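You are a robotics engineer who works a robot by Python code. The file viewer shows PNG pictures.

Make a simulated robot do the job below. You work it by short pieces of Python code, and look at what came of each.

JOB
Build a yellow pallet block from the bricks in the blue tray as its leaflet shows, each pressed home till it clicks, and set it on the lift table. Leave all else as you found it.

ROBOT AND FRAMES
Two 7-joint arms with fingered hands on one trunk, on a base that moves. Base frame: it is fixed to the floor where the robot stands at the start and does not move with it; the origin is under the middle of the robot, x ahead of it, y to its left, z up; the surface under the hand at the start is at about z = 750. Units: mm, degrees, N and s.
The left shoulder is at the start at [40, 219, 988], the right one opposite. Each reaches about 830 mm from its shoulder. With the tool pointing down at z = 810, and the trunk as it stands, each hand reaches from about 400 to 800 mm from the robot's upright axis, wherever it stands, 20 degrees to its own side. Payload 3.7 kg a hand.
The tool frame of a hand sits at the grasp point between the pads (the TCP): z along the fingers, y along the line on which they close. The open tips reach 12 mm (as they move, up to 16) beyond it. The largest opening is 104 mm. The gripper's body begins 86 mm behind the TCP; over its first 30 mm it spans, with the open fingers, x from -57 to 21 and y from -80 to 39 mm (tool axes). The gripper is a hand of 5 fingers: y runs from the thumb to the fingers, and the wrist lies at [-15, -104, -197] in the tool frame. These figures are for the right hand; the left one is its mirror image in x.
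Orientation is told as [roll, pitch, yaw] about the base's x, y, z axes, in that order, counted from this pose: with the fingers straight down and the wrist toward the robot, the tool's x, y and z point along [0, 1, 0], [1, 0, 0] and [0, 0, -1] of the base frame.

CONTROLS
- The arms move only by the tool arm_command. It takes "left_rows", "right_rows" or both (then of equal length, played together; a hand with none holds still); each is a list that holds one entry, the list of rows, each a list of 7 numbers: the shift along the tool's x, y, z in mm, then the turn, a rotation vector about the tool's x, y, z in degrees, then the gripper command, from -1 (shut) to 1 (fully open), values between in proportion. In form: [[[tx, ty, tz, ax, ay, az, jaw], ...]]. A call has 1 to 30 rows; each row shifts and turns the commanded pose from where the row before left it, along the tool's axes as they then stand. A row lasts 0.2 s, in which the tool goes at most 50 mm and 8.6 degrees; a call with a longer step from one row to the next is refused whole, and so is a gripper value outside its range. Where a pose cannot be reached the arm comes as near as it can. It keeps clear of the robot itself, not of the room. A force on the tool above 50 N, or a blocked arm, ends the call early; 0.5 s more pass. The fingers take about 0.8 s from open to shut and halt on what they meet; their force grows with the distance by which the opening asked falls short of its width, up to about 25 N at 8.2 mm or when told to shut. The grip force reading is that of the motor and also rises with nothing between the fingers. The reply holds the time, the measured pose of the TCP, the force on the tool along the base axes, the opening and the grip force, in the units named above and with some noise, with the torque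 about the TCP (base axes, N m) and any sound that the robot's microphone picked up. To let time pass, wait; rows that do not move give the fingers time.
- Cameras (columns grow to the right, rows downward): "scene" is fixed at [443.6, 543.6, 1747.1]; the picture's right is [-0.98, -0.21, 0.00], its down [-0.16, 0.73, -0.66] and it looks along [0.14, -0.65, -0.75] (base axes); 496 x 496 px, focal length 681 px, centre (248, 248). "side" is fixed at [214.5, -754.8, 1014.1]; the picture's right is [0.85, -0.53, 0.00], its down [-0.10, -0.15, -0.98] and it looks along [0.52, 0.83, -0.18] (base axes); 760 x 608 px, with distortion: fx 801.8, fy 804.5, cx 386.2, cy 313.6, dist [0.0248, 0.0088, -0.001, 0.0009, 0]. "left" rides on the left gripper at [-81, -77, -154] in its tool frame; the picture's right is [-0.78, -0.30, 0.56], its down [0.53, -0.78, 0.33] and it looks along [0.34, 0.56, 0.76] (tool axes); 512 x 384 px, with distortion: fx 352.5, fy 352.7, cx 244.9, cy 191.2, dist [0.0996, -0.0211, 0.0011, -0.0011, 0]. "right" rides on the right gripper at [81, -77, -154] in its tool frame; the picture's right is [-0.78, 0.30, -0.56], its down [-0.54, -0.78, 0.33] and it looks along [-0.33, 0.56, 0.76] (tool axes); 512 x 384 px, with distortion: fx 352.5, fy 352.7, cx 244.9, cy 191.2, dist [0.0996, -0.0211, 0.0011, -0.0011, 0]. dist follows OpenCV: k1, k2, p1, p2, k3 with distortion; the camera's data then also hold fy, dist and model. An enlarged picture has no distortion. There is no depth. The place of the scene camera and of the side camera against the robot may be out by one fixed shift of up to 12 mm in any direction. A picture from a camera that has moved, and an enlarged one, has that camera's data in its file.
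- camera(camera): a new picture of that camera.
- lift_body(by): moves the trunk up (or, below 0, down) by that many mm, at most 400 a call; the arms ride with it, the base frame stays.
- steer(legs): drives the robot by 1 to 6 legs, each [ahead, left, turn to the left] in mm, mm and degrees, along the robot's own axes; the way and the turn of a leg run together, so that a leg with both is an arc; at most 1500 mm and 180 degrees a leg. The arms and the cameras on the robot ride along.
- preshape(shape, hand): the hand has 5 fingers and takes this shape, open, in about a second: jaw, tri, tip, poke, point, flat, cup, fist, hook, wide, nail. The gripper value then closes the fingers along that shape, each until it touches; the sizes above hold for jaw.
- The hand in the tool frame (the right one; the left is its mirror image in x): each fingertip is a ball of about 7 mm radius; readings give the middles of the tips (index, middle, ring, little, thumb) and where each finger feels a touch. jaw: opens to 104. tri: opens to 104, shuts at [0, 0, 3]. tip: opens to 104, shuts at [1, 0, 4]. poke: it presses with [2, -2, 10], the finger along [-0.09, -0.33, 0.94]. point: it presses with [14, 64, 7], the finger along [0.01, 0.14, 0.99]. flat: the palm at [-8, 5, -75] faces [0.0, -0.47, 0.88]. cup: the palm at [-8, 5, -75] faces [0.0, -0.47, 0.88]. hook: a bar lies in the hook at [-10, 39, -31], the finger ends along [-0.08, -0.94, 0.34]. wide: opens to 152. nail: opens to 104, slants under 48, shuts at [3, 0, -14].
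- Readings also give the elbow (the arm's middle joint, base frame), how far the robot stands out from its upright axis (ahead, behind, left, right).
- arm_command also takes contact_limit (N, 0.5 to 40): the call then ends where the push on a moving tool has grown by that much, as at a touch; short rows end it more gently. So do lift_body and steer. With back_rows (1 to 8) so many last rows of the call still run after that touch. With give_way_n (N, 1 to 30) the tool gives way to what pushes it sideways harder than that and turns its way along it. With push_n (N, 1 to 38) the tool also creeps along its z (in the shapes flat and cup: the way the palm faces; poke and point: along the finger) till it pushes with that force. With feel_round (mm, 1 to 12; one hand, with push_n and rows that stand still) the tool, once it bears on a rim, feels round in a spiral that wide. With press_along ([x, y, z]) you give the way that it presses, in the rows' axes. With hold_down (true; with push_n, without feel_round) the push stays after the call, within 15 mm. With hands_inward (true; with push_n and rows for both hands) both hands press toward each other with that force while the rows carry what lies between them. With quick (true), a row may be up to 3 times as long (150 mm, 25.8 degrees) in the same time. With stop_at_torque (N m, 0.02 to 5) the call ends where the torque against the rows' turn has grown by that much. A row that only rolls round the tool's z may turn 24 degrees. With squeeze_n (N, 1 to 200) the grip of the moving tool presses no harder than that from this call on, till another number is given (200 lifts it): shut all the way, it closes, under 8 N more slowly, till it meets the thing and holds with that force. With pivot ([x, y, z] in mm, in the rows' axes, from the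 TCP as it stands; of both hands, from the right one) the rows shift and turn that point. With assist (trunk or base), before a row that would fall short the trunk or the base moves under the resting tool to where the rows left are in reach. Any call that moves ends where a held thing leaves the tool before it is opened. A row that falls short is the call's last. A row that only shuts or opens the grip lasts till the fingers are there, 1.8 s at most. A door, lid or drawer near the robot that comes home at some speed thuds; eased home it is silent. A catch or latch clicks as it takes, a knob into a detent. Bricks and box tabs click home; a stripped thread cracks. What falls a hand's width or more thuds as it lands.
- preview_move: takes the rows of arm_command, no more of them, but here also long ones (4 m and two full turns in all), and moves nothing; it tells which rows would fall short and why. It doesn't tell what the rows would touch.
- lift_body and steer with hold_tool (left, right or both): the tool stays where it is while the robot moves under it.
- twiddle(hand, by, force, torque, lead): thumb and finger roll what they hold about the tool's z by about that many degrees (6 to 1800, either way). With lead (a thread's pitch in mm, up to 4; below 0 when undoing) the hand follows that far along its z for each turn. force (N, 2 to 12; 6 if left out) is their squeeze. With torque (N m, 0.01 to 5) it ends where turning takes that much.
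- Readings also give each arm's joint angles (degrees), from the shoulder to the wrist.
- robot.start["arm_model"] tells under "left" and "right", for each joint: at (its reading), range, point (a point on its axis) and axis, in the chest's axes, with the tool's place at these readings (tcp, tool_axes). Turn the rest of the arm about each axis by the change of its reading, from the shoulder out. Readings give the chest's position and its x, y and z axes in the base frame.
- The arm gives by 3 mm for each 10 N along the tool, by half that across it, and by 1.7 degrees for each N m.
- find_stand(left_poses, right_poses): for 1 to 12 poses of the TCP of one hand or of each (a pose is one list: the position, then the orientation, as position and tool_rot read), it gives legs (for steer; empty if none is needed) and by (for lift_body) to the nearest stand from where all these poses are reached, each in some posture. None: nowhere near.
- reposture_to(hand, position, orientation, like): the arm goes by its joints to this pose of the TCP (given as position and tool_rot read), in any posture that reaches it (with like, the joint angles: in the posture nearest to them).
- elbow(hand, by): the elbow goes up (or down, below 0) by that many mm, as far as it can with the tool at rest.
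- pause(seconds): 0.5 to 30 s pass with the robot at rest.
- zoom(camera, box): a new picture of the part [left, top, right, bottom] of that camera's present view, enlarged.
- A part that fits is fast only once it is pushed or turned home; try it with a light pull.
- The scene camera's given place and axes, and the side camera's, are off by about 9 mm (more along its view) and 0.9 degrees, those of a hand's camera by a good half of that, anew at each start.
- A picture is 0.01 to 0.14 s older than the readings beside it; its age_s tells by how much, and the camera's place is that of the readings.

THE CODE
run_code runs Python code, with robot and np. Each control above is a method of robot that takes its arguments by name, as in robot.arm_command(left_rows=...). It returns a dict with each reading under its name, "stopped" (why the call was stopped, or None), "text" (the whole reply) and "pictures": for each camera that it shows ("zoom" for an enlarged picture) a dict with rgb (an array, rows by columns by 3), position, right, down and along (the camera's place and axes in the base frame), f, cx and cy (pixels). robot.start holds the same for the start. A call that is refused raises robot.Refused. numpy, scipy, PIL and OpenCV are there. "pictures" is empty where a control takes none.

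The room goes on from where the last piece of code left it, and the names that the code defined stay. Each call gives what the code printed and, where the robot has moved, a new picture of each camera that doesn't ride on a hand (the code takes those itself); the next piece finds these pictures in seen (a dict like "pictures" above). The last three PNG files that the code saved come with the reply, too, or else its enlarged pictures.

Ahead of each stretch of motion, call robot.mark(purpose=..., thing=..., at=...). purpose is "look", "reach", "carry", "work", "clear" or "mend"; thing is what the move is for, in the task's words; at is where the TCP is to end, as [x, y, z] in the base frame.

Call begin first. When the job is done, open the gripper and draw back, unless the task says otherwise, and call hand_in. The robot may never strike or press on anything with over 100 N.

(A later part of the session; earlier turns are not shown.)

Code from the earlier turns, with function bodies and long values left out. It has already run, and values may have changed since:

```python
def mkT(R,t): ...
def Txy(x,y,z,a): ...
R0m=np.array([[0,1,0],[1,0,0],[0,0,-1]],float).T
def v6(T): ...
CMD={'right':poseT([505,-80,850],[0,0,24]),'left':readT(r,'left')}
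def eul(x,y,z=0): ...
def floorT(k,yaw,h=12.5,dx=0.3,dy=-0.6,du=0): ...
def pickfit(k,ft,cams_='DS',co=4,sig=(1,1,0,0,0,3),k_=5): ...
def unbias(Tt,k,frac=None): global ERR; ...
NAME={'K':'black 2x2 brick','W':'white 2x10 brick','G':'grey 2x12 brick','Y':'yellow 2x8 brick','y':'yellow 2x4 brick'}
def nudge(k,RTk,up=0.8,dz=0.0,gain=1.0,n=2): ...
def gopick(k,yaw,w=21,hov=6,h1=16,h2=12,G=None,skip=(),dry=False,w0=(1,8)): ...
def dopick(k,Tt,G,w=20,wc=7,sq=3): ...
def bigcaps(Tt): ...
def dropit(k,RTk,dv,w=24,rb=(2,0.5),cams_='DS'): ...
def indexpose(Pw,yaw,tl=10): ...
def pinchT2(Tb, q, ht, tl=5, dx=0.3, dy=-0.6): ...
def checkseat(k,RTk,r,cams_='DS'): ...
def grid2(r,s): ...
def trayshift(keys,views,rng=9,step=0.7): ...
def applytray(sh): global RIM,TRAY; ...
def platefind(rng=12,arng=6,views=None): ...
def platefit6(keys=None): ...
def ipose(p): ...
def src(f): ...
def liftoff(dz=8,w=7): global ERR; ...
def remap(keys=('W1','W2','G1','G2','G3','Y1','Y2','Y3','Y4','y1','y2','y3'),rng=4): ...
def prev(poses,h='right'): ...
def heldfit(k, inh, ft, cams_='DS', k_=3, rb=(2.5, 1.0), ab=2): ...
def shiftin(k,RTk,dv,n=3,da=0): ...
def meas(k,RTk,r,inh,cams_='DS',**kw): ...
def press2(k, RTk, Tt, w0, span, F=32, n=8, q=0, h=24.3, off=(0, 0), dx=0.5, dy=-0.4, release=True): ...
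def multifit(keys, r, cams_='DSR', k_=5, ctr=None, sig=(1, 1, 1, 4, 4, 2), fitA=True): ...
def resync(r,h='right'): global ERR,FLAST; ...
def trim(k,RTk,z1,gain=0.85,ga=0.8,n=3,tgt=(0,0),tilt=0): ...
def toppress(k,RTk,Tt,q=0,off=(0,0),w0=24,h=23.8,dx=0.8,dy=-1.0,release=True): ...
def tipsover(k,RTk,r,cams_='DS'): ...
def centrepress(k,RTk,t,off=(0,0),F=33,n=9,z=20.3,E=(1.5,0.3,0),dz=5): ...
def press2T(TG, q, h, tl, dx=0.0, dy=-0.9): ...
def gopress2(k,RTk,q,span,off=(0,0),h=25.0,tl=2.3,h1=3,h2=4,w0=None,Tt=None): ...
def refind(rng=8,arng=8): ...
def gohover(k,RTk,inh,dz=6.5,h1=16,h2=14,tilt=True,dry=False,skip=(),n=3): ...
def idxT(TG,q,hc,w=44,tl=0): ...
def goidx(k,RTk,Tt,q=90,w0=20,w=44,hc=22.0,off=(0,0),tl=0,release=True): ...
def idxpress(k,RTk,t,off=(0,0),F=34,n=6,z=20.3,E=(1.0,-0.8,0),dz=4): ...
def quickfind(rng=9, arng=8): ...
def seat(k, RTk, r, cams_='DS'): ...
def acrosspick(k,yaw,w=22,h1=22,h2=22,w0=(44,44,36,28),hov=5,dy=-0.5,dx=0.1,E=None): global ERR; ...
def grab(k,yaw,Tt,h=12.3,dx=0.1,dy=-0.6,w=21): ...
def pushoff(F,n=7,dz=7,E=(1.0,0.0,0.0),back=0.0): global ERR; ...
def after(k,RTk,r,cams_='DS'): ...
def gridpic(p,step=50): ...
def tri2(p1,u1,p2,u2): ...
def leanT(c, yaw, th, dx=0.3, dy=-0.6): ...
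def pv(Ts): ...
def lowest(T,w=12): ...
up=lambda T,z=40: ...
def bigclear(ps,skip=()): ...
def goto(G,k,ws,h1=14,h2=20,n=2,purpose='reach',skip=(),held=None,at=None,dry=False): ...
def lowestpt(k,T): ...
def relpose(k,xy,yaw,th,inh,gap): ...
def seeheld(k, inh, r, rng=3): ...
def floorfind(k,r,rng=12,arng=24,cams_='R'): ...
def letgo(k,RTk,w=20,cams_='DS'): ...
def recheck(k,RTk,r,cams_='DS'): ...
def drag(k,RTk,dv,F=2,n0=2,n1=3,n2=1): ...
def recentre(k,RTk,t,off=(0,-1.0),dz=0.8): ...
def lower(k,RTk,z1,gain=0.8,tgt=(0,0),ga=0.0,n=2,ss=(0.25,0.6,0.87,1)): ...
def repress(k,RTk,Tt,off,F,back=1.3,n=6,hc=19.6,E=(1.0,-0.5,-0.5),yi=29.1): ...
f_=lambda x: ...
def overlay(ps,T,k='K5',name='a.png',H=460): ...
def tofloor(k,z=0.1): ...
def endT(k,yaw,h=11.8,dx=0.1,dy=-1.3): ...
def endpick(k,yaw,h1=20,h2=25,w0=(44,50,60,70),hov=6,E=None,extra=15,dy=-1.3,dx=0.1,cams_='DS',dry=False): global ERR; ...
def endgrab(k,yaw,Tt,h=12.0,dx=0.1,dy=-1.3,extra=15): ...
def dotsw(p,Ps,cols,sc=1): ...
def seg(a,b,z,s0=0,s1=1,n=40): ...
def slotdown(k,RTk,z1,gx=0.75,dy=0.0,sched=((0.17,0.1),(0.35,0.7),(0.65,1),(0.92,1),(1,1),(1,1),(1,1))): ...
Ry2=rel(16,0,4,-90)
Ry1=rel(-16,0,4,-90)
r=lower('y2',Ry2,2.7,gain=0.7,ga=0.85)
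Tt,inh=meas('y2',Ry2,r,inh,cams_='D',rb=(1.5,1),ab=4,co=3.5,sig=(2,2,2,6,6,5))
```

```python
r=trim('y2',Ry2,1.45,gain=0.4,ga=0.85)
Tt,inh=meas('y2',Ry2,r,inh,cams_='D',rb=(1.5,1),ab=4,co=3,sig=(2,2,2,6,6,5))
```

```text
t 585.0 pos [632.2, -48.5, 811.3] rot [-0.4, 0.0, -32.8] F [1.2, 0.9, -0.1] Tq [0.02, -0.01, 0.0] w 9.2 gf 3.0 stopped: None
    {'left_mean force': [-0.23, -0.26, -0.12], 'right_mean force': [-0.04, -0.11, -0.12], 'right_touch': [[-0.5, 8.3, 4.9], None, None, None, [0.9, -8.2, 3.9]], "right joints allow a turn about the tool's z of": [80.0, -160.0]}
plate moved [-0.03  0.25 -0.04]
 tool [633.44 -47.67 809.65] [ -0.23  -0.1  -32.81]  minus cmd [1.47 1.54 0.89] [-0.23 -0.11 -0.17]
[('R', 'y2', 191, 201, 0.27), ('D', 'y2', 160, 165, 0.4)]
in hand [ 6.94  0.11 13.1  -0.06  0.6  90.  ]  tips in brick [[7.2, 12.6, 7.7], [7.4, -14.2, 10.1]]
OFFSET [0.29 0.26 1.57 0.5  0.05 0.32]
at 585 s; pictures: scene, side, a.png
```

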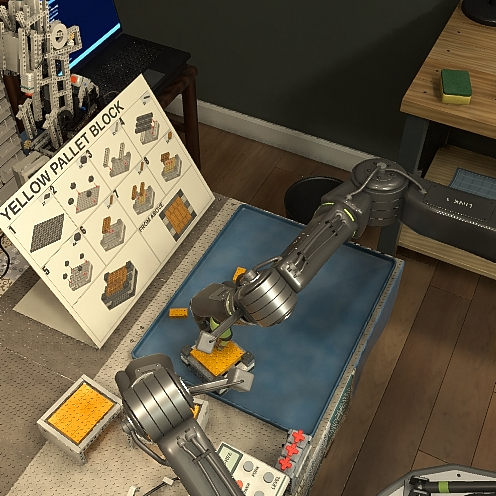

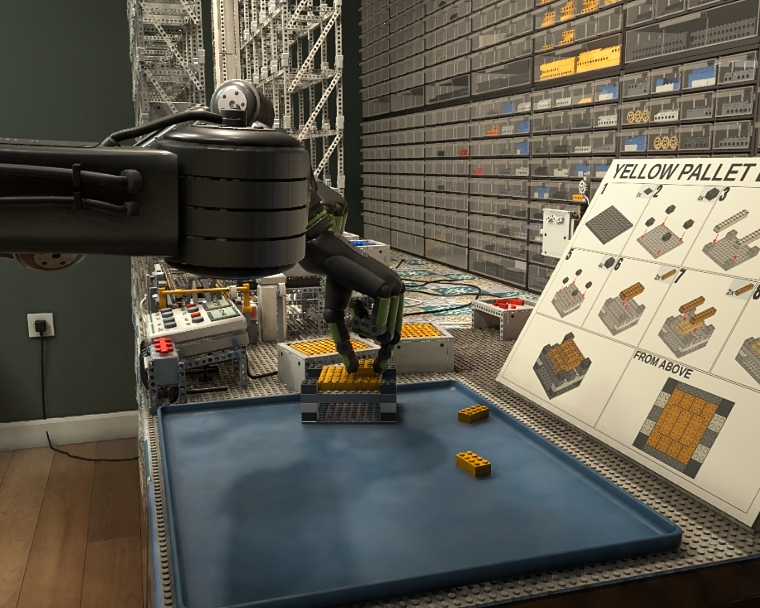

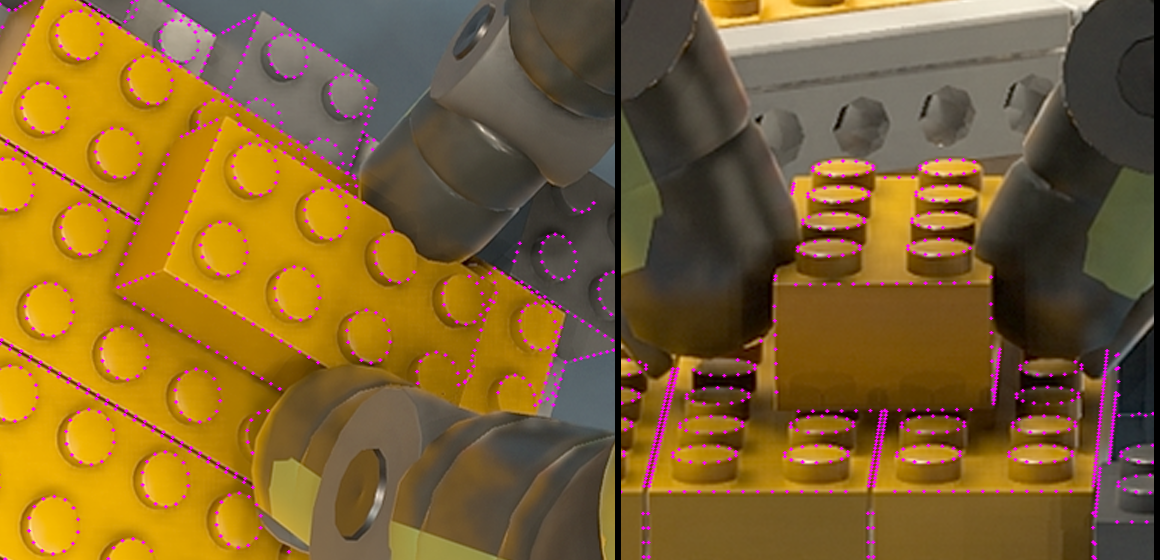

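```python
r=shiftin('y2',Ry2,(-0.15,-0.2,-0.5))
Tt,inh=meas('y2',Ry2,r,inh,cams_='D',rb=(1.5,1),ab=2,co=3,sig=(2,2,2,6,6,5))
```

```text
t 585.7 pos [632.3, -48.4, 811.3] rot [-0.4, 0.0, -32.8] F [0.0, 0.2, 1.0] Tq [0.01, 0.0, -0.01] w 9.2 gf 3.4 stopped: None
    {'left_mean force': [-0.13, 0.1, -0.14], 'right_mean force': [-0.17, 0.25, 0.55], 'right_touch': [[-0.3, 7.5, 5.0], None, None, None, [0.9, -7.2, 3.7]], "right joints allow a turn about the tool's z of": [80.0, -160.0]}
plate moved [-0.    0.03 -0.02]
 tool [633.47 -47.61 809.69] [ -0.23  -0.1  -32.81]  minus cmd [1.59 1.37 1.43] [-0.23 -0.1  -0.17]
[('R', 'y2', 188, 199, 0.29), ('D', 'y2', 160, 165, 0.39)]
in hand [ 6.91  0.1  13.15  0.02  0.52 89.94]  tips in brick [[7.2, 12.6, 7.7], [7.3, -14.3, 10.1]]
OFFSET [0.28 0.25 1.56 0.4  0.06 0.4 ]
at 586 s; pictures: scene, side, a.png
```

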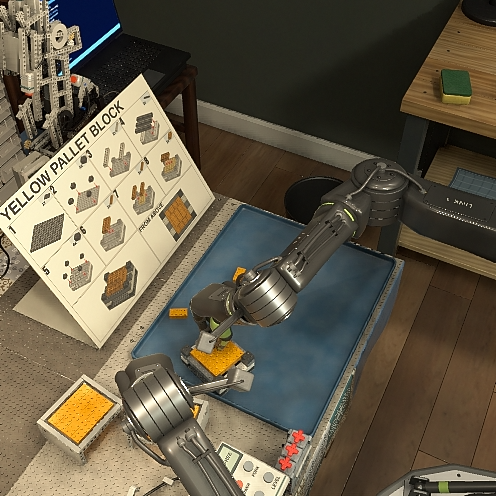

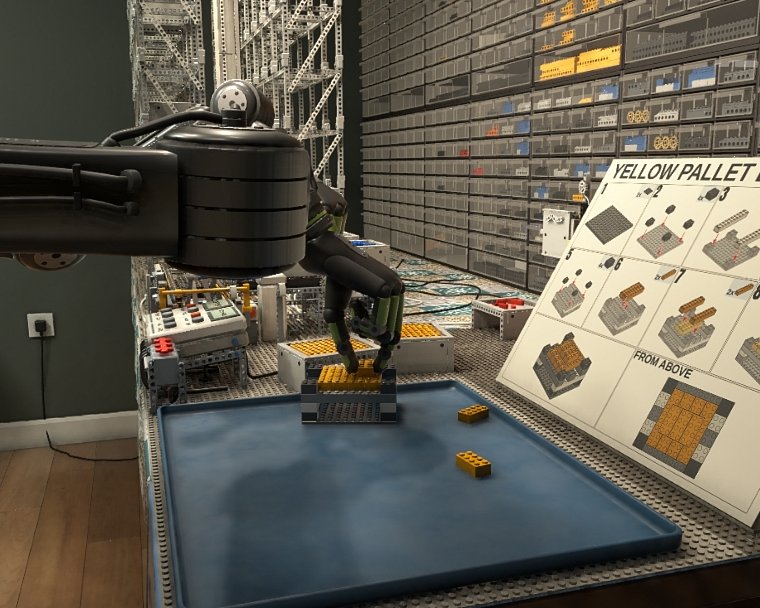

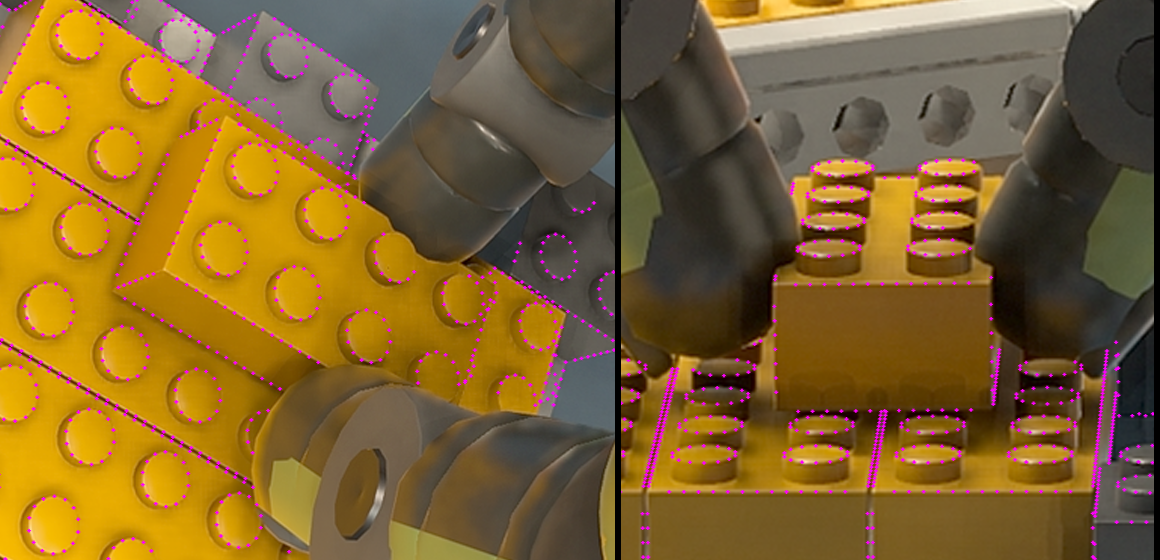

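```python
r=shiftin('y2',Ry2,(-0.45,-0.3,0.1))
Tt,inh=meas('y2',Ry2,r,inh,cams_='D',rb=(1.5,1),ab=2,co=3,sig=(2,2,2,6,6,5))
```

```text
t 586.4 pos [631.9, -47.9, 809.8] rot [-0.4, 0.0, -32.8] F [0.0, -0.9, 0.4] Tq [0.01, 0.0, 0.01] w 9.2 gf 3.1 stopped: None
    {'left_mean force': [0.22, 0.14, -0.32], 'right_mean force': [0.46, -0.39, 0.35], 'right_touch': [[-0.3, 7.6, 4.9], None, None, None, [0.2, -7.8, 3.9]], "right joints allow a turn about the tool's z of": [80.0, -160.0]}
plate moved [ 0.04 -0.38  0.08]
 tool [633.17 -47.36 809.67] [ -0.24  -0.1  -32.78]  minus cmd [1.29 1.08 1.31] [-0.24 -0.1  -0.14]
[('R', 'y2', 186, 200, 0.26), ('D', 'y2', 159, 164, 0.42)]
in hand [ 6.81  0.36 13.16 -0.81  1.04 90.27]  tips in brick [[7.0, 12.5, 7.5], [7.3, -14.3, 10.3]]
OFFSET [-0.02  0.07  1.5   1.27 -0.14  0.01]
at 586 s; pictures: scene, side, a.png
```

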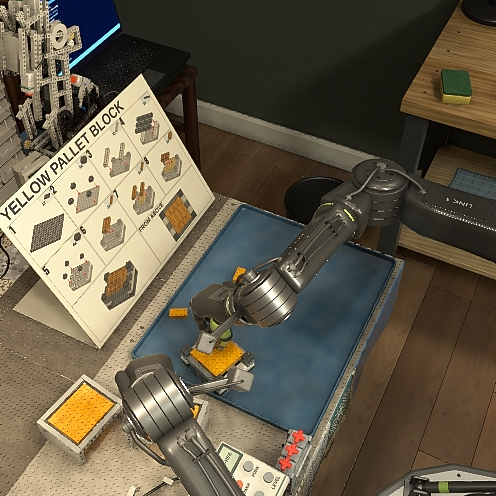

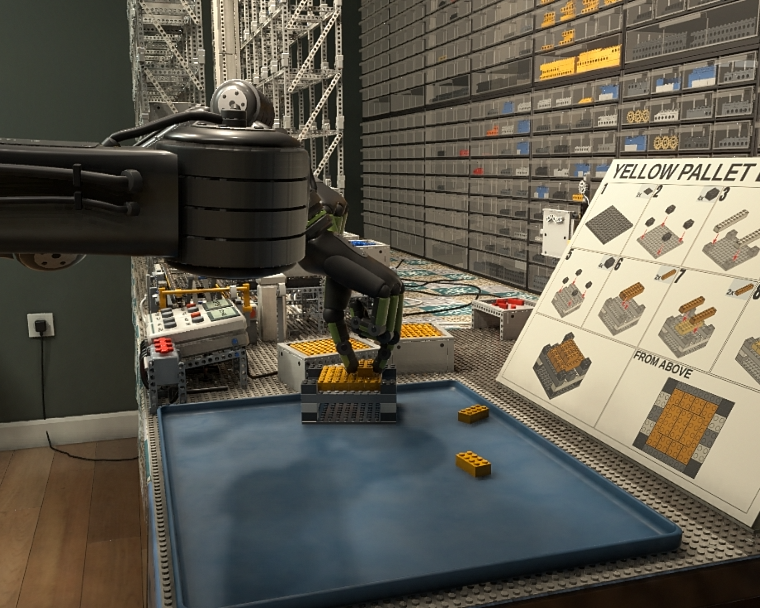

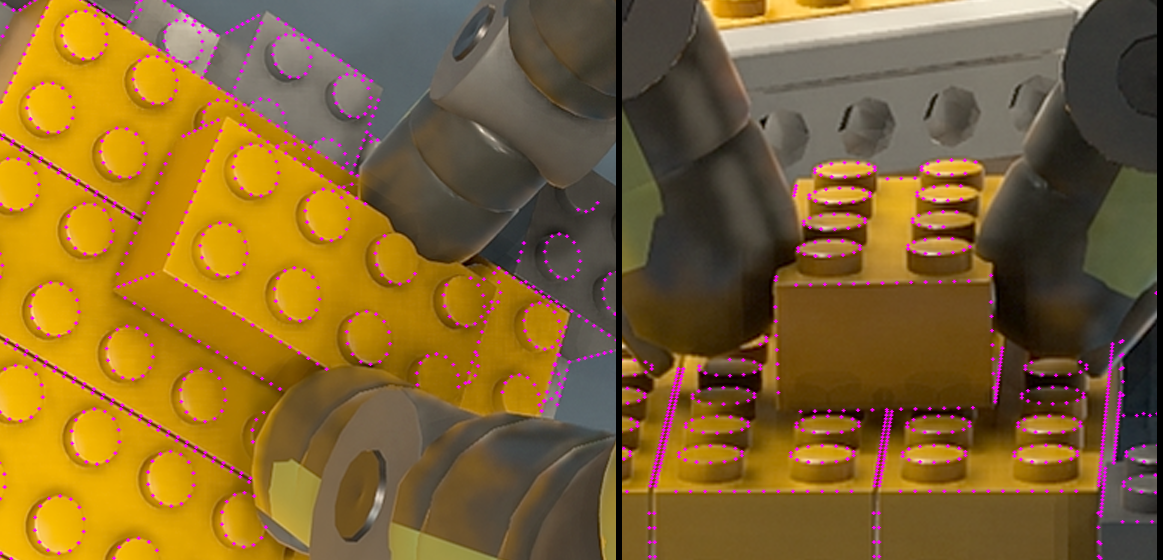

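```python
r=goidx('y2',Ry2,Tt,w0=19,off=(3.0,-1.2),hc=23.0)
Tt,t=recheck('y2',Ry2,r,cams_='D')
```

```text
t 587.7 pos [631.8, -47.5, 809.6] rot [-0.4, 0.0, -32.8] F [0.0, -0.1, 0.2] Tq [0.02, 0.01, 0.02] w 16.7 gf 0.1 stopped: None
    {'left_mean force': [-0.1, -0.07, -0.07], 'right_mean force': [-0.17, 0.05, 0.09], "right joints allow a turn about the tool's z of": [80.0, -160.0]}
t 589.3 pos [609.4, -26.4, 822.9] rot [0.3, 0.1, -32.9] F [0.2, 0.3, -0.8] Tq [-0.03, -0.01, 0.03] w 41.5 gf 0.0 stopped: None
    {"right joints allow a turn about the tool's z of": [90.0, -180.0]}
[[1.3, 29.3, 4.3], [-9.1, -3.1, -47.3], [-23.7, -8.1, -56.1], [-37.3, -8.7, -62.5], [-0.5, -29.7, 2.5]]
plate moved [-0.    0.1  -0.02]
 tool [609.98 -26.87 821.77] [  0.33  -0.08 -32.82]  minus cmd [1.33 2.03 1.2 ] [ 0.04 -0.18  0.11]
[('R', 'y2', 162, 201, 0.23), ('D', 'y2', 208, 238, 0.41)]
in hand [ 2.02 30.94 25.38 -1.75  0.83 90.25]  tips in brick [[0.9, -1.0, 21.1], [3.0, -59.9, 24.6]]
BRICK [ 0.03  0.07  1.49  1.71 -0.26  0.01] TIPS [[0.9, -1.6, 22.6], [3.0, -60.6, 24.3]]
at 589 s; pictures: scene, side, a.png
```

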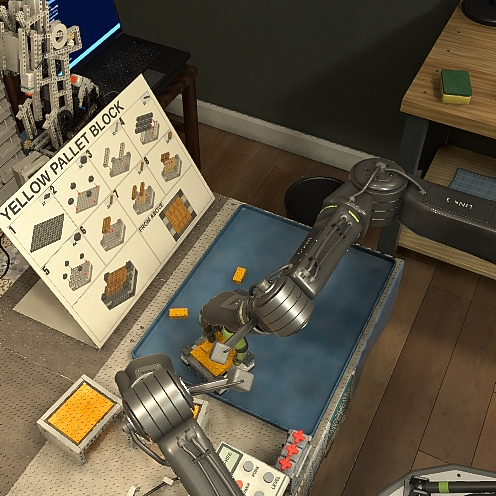

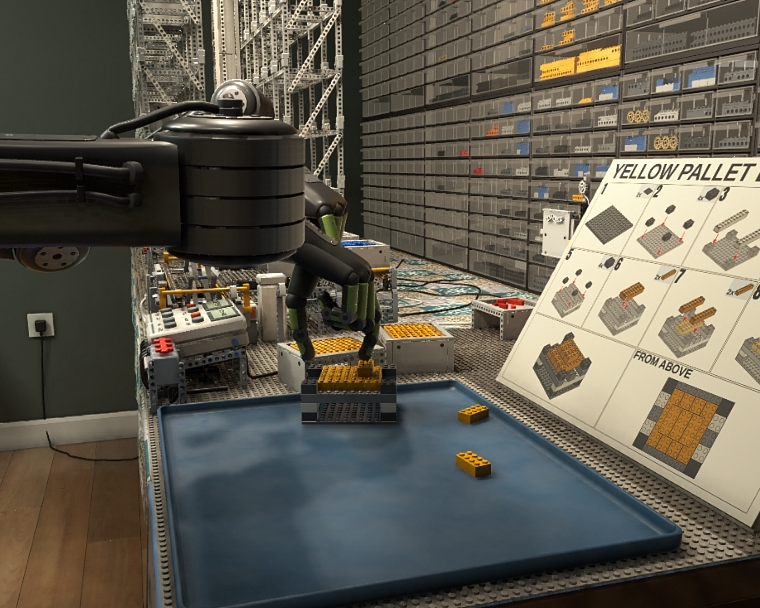

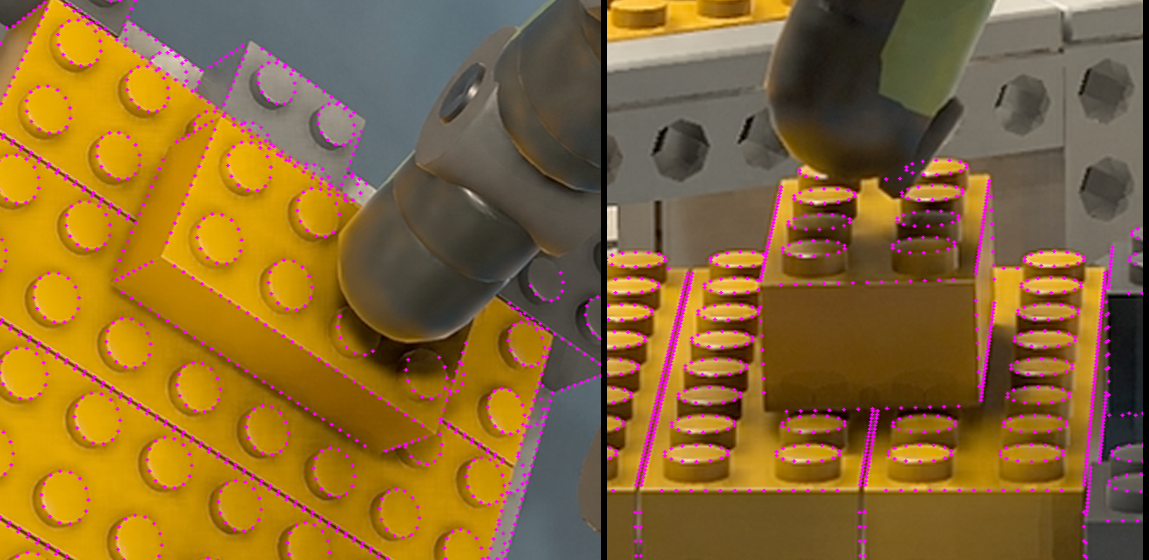

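```python
robot.mark(purpose='work',thing=NAME['y'],at=(CMD['right'][:3,3]-[0,0,4]).tolist())
r=pushoff(37,n=7,E=(1.0,0.5,-0.5),dz=8,back=2.0)
Tt=after('y2',Ry2,r,cams_='D')
```

```text
t 591.2 pos [608.7, -25.7, 815.4] rot [1.5, -3.3, -33.3] F [-1.1, -1.2, 37.0] Tq [-0.54, -1.01, -0.07] w 43.7 gf 0.0 stopped: None
    {'left_mean force': [0.05, -0.18, 0.15], 'right_mean force': [-0.94, -1.64, 32.91], 'right_touch': [[1.8, 30.8, 11.8], None, None, None, None], "right joints allow a turn about the tool's z of": [70.0, -180.0], 'heard': 'click'}
[[-0.7, 29.0, 4.5], [-8.8, -4.1, -46.8], [-23.7, -8.1, -56.1], [-37.3, -8.7, -62.5], [-0.5, -29.7, 2.5]]
t 592.3 pos [606.7, -27.0, 825.5] rot [0.3, 0.0, -33.1] F [0.0, 0.0, 0.7] Tq [-0.01, 0.02, -0.01] w 42.0 gf 0.1 stopped: None
    {"right joints allow a turn about the tool's z of": [90.0, -180.0]}
[(2834, 0.0, [0.0, 0.0]), (2027, -1.3, [0.0, 0.0]), (1926, 1.4, [0.0, 0.0])]
[('R', 'A', 2945, 3229, 0.36), ('D', 'A', 3665, 3929, 0.38)]
plate moved [-0.06  0.38 -0.05]
 tool [607.53 -27.21 825.54] [  0.31  -0.05 -33.05]  minus cmd [ 0.83 -0.21  0.04] [ 0.02 -0.15 -0.13]
[(163, (0, 0, 0)), (130, (0.7, 0, -2.5)), (117, (0.7, 0, 2.5)), (106, (1.45, 0, 0)), (96, (0.7, -5, 0)), (92, (0.7, 5, 0))]
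[('R', 'y2', 201, 211, 0.23), ('D', 'y2', 221, 240, 0.4)]
PLATE [624.16 -32.99 -33.09] SEAT [ 0.08  0.04 -0.06  0.34 -0.03  0.  ]
y2 flush
at 592 s; pictures: scene, side, a.png
```

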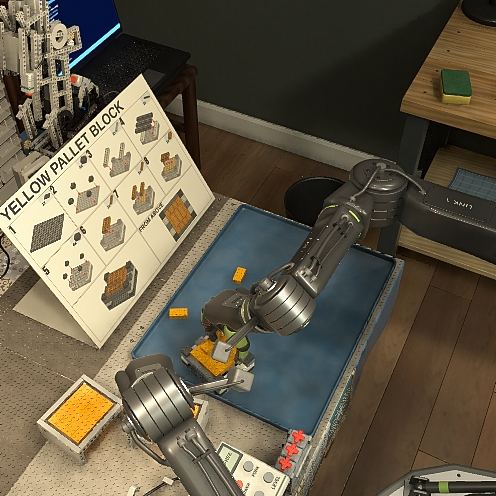

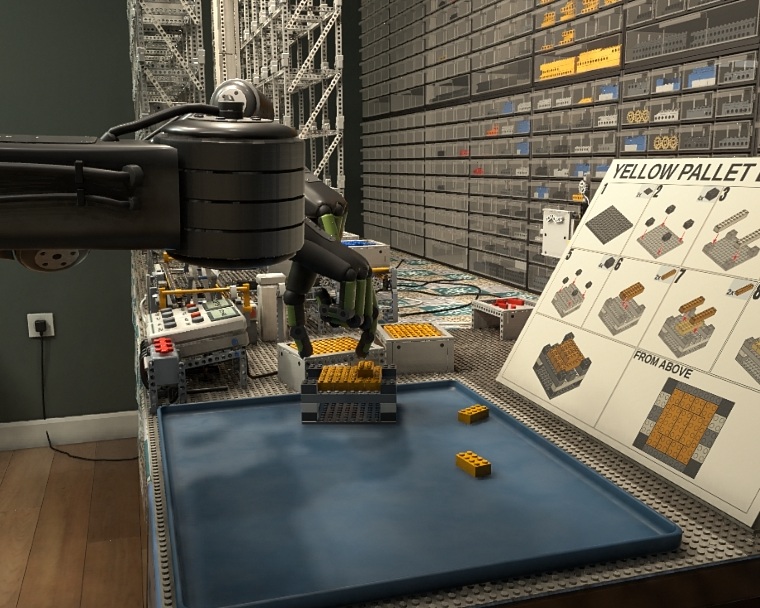

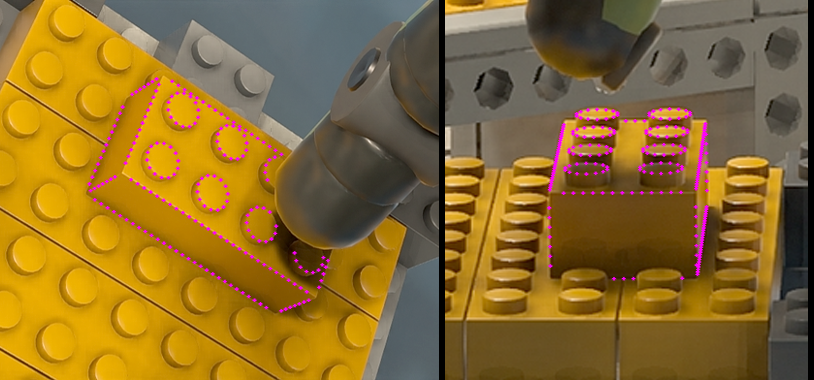

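```python
ERR=np.array([-0.3,1.2,1.5])
G=floorT('y1',-76,h=12.6,dx=1.5,dy=-0.4)
r=goto(Txy(0,0,7,0)@G,'y1',[44,44,36,28,23],h1=14,h2=50,at=G)
Tt=pickfit('y1',r['right_fingertips'],k_=4,co=5);Tt=unbias(Tt,'y1')
```

```text
11 [  0.     0.   -75.82] [(9.4, 'y2'), (12.6, 'y2'), (15.3, 'y2'), (17.6, 'y2'), (15.5, 'y2'), (14.1, 'y2'), (22.2, 'y2'), (26.4, 'K7'), (28.0, 'y1'), (18.2, 'y1'), (4.3, 'y1')] (42, 'y1')
every row is in reach
t 594.9 pos [717.3, -120.1, 773.4] rot [-0.3, -0.3, -76.1] F [0.2, 0.5, -0.6] Tq [0.05, -0.01, 0.02] w 21.0 gf 0.1 stopped: None
    {'left_mean force': [-0.07, -0.09, -0.14], 'right_mean force': [0.46, 0.44, 0.04], "right joints allow a turn about the tool's z of": [0.0, -150.0]}
[[-0.2, 17.4, 4.0], [-8.8, -4.1, -46.8], [-23.7, -8.1, -56.1], [-37.3, -8.7, -62.5], [0.0, -19.2, 2.5]]
[('R', 'y1', 201, 219, 0.26), ('D', 'y1', 160, 185, 0.42), ('S', 'y1', 28, 29, 0.57)]
y1 moved [-0.33 -0.36  0.    0.    0.    0.26]
 tool [ 719.78 -120.41  772.35] [ -0.04  -0.   -75.7 ]  minus cmd [2.11 2.39 0.85] [-0.04 -0.    0.12]
tips in brick [[-0.6, 17.6, 15.1], [-0.8, -19.0, 16.6]] TCP over floor 18.95
at 595 s; pictures: scene, side, a.png
```

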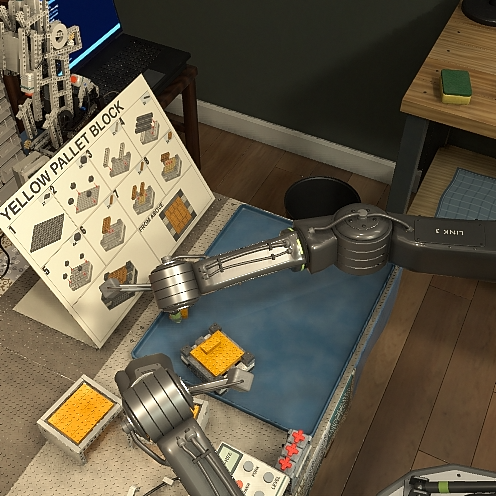

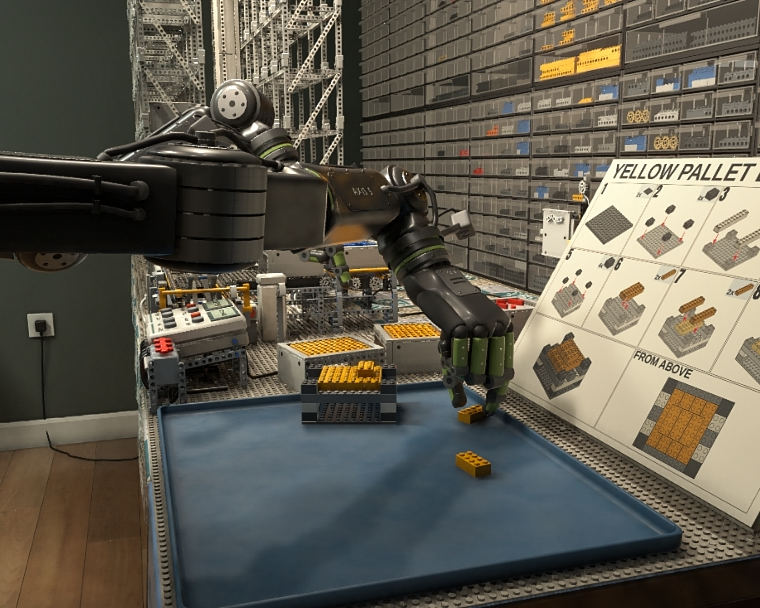

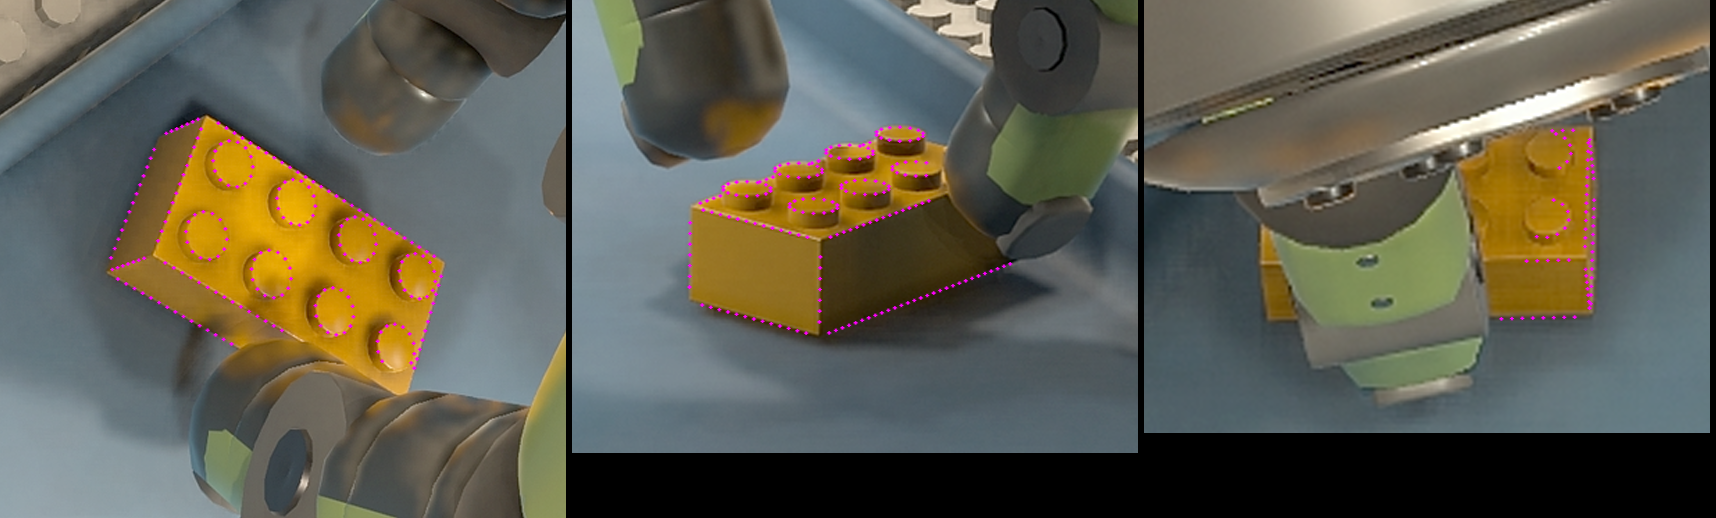

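```python
r,Tt,inh=grab('y1',-76,Tt,h=13.0,dx=0.0,dy=-0.6,w=23)
WH=10;ERR=np.array([1.3,1.6,1.2])
RH=Ry1@Txy(0,-1.2,0,0)
ps=gohover('y1',RH,inh,dz=8,h1=66,h2=30,tilt=False,dry=True)
```

```text
t 596.9 pos [717.1, -122.1, 765.7] rot [-0.3, -0.3, -76.1] F [-0.1, -0.7, -0.1] Tq [0.01, -0.02, -0.03] w 12.3 gf 2.6 stopped: None
    {'left_mean force': [0.11, 0.14, -0.02], 'right_mean force': [0.01, -0.12, 0.48], 'right_touch': [[0.1, 7.0, 3.5], None, None, None, [0.1, -9.2, 2.4]], "right joints allow a turn about the tool's z of": [10.0, -150.0]}
[[0.8, 11.5, 3.8], [-9.5, -2.4, -50.5], [-24.7, -6.3, -59.6], [-36.2, -8.3, -65.7], [-0.3, -14.3, 3.8]]
[('R', 'y1', 162, 170, 0.25)]
in hand [ 0.18 -0.56 12.37  0.53 -0.38 88.21]  tips in brick [[-0.3, 12.0, 8.7], [0.0, -13.8, 8.4]]
12 [  0.     0.   -34.88] [(4.7, 'rim'), (5.1, 'rim'), (17.1, 'rim'), (34.3, 'rim'), (33.1, 'K7'), (27.9, 'K7'), (21.7, 'y2'), (21.3, 'y2'), (18.9, 'y2'), (13.6, 'y2'), (10.3, 'y2'), (4.6, 'y2')]
every row is in reach
at 597 s; pictures: scene, side, a.png
```

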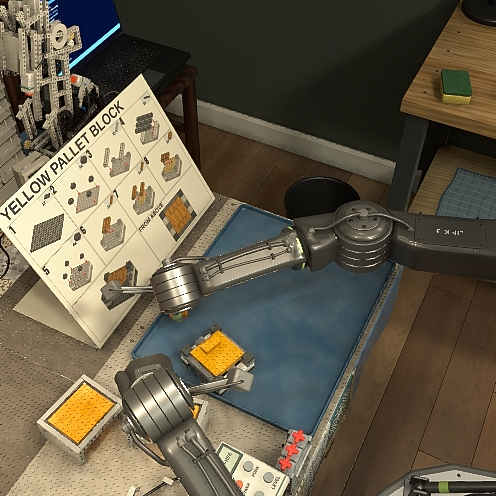

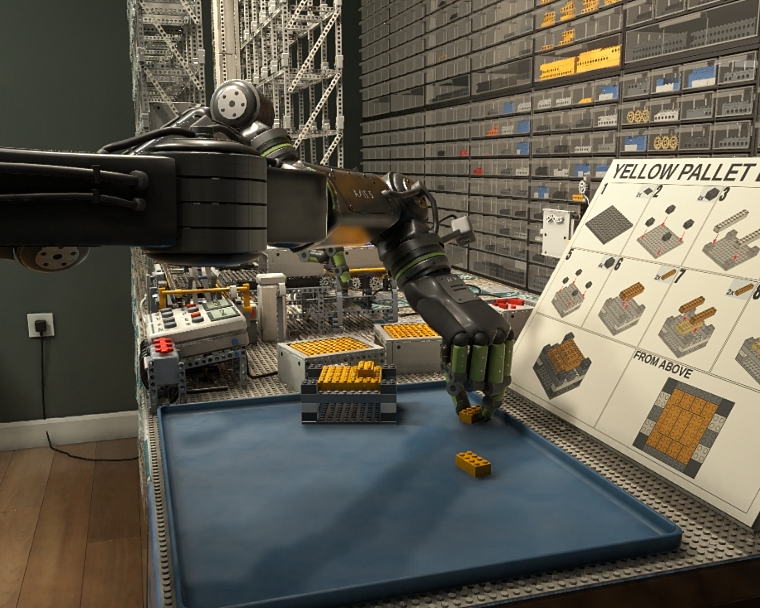

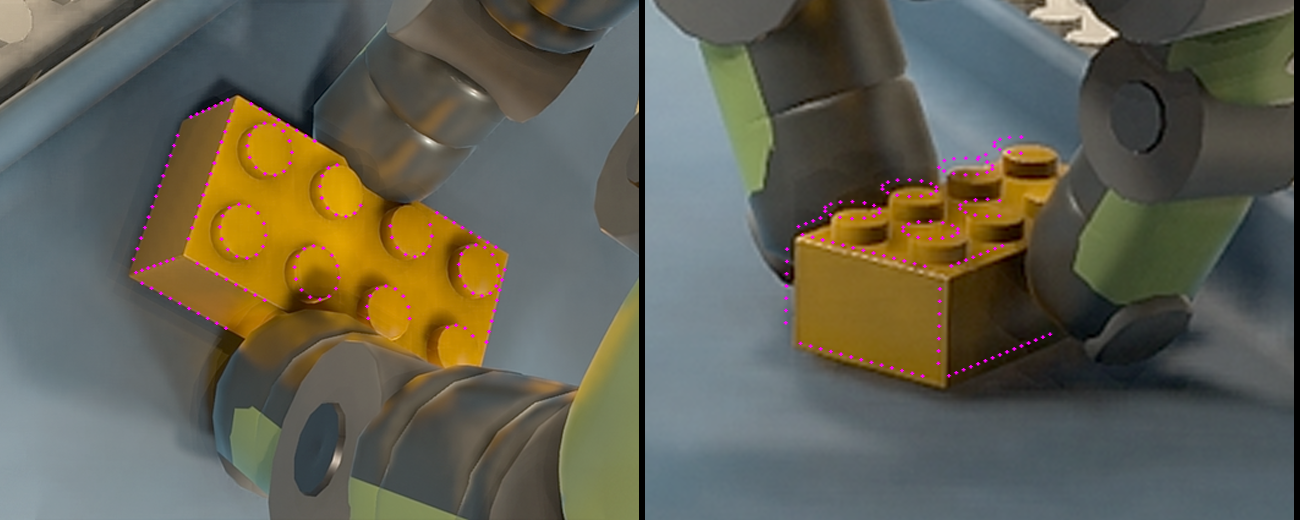

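```python
inh2=inh@Txy(0,0,0,-1.5);print(v6(inh2@mkT(R0m,[0,0,0])))
r=gohover('y1',RH,inh2,dz=8,h1=62,h2=28,tilt=False)
Tt,inh=meas('y1',Ry1,r,inh2,cams_='D',rb=(2.5,1.5),ab=5,co=4.5,sig=(2,2,2,8,8,6))
```

```text
[ 0.18 -0.56 12.37  0.53 -0.39 89.71]
12 [  0.     0.   -33.38] [(4.7, 'rim'), (5.1, 'rim'), (16.7, 'rim'), (33.3, 'rim'), (30.5, 'K7'), (24.8, 'K7'), (18.7, 'y2'), (18.6, 'y2'), (16.9, 'y2'), (12.2, 'y2'), (9.8, 'y2'), (4.7, 'y2')]
every row is in reach
t 600.1 pos [609.0, -24.9, 815.6] rot [0.0, -0.2, -33.5] F [-0.7, -0.7, -0.3] Tq [0.0, 0.01, 0.01] w 11.4 gf 3.3 stopped: None
    {'left_mean force': [-0.22, 0.04, 0.0], 'right_mean force': [0.11, 0.26, 0.18], 'right_touch': [[0.0, 7.0, 4.3], None, None, None, [0.1, -8.8, 2.6]], "right joints allow a turn about the tool's z of": [90.0, -180.0]}
[[0.8, 11.5, 3.8], [-9.1, -3.9, -52.9], [-24.0, -6.4, -59.7], [-35.0, -6.6, -65.8], [-0.3, -14.3, 3.8]]
plate moved [ 0.08 -0.57  0.02]
 tool [610.28 -23.87 814.66] [  0.06  -0.17 -33.47]  minus cmd [1.73 1.48 0.6 ] [ 0.06 -0.17 -0.09]
[('R', 'y1', 161, 170, 0.32), ('D', 'y1', 160, 172, 0.39)]
in hand [ 0.47 -0.54 12.66  0.07  0.05 88.97]  tips in brick [[-0.1, 12.0, 8.9], [0.5, -13.8, 8.9]]
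OFFSET [-1.02 -0.8   6.98  0.16  0.1   0.63]
at 600 s; pictures: scene, side, a.png
```

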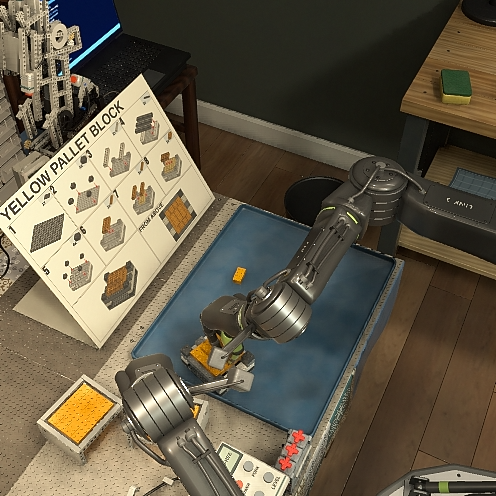

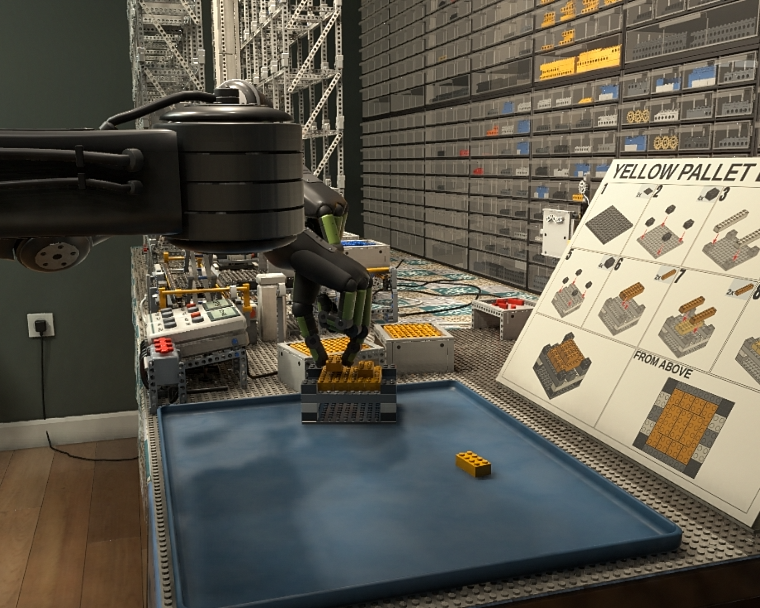

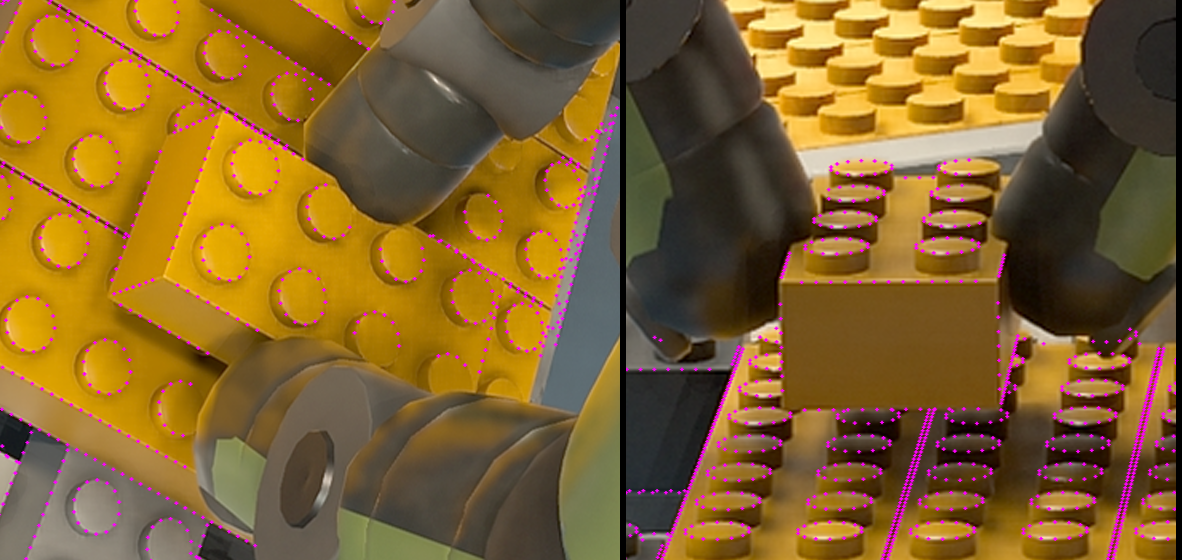

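```python
r=lower('y1',Ry1,2.4,gain=0.6,ga=0.0)
Tt,inh=meas('y1',Ry1,r,inh,cams_='D',rb=(1.5,1),ab=3,co=3.5,sig=(2,2,2,6,6,5))
```

```text
t 601.4 pos [610.0, -24.0, 811.2] rot [0.0, -0.2, -33.5] F [-0.8, 0.0, -0.4] Tq [0.02, 0.01, -0.02] w 11.4 gf 3.1 stopped: None
    {'left_mean force': [0.33, -0.13, 0.0], 'right_mean force': [-0.39, -0.17, -0.25], 'right_touch': [[1.0, 7.0, 3.5], None, None, None, [-0.4, -9.2, 3.3]], "right joints allow a turn about the tool's z of": [90.0, -180.0]}
plate moved [-0.05  0.38 -0.  ]
 tool [610.34 -23.54 810.61] [  0.05  -0.16 -33.5 ]  minus cmd [1.72 2.58 1.13] [ 0.05 -0.16 -0.12]
[('R', 'y1', 155, 171, 0.32), ('D', 'y1', 162, 172, 0.37)]
in hand [ 0.5  -0.53 12.68  0.23  0.17 88.97]  tips in brick [[-0.1, 12.0, 8.9], [0.5, -13.8, 8.9]]
OFFSET [-0.98 -0.88  2.97  0.12  0.26  0.61]
at 601 s; pictures: scene, side, a.png
```

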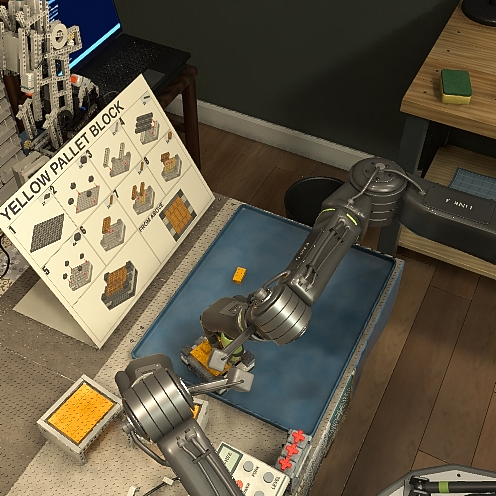

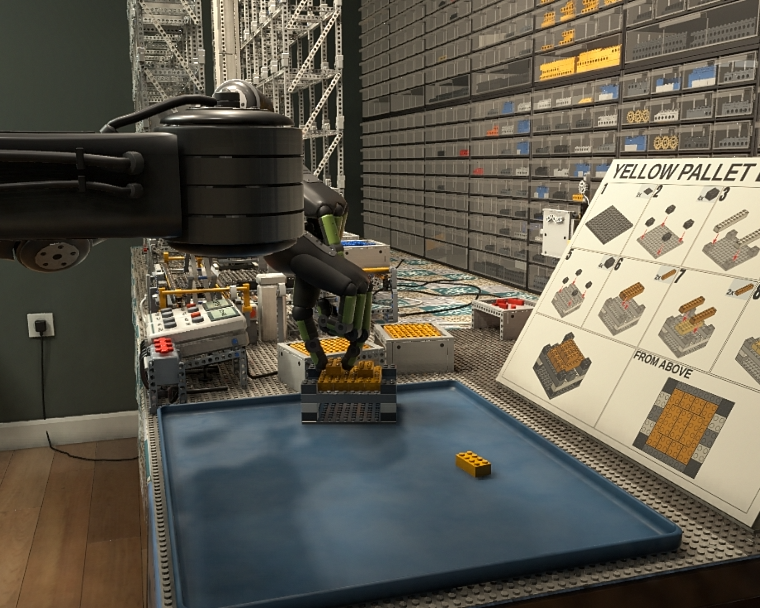

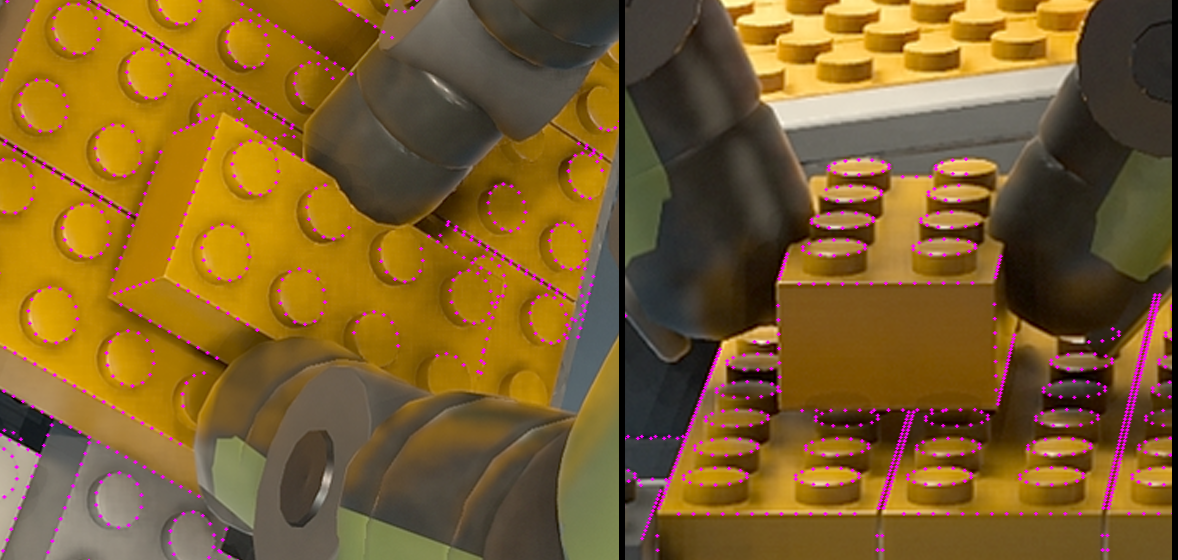

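```python
r=trim('y1',Ry1,1.7,gain=0.85,ga=0.0)
Tt,inh=meas('y1',Ry1,r,inh,cams_='D',rb=(1.5,1),ab=3,co=3,sig=(2,2,2,6,6,5))
```

```text
t 602.3 pos [608.8, -25.8, 809.6] rot [0.0, -0.2, -33.5] F [0.3, -0.4, 1.1] Tq [0.02, -0.03, -0.01] w 11.4 gf 2.9 stopped: None
    {'left_mean force': [0.22, -0.18, 0.3], 'right_mean force': [-0.07, -0.39, 0.03], 'right_touch': [[1.0, 7.3, 4.0], None, None, None, [0.0, -9.2, 2.4]], "right joints allow a turn about the tool's z of": [90.0, -180.0]}
plate moved [-0.    0.18 -0.03]
 tool [610.7  -25.12 809.21] [  0.03  -0.17 -33.54]  minus cmd [1.91 2.1  0.99] [ 0.03 -0.17 -0.16]
[('R', 'y1', 155, 171, 0.33), ('D', 'y1', 163, 172, 0.38)]
in hand [ 0.47 -0.52 12.64 -0.09  0.11 89.02]  tips in brick [[-0.1, 12.0, 8.8], [0.5, -13.8, 8.9]]
OFFSET [0.38 0.32 1.65 0.28 0.02 0.54]
at 602 s; pictures: scene, side, a.png
```

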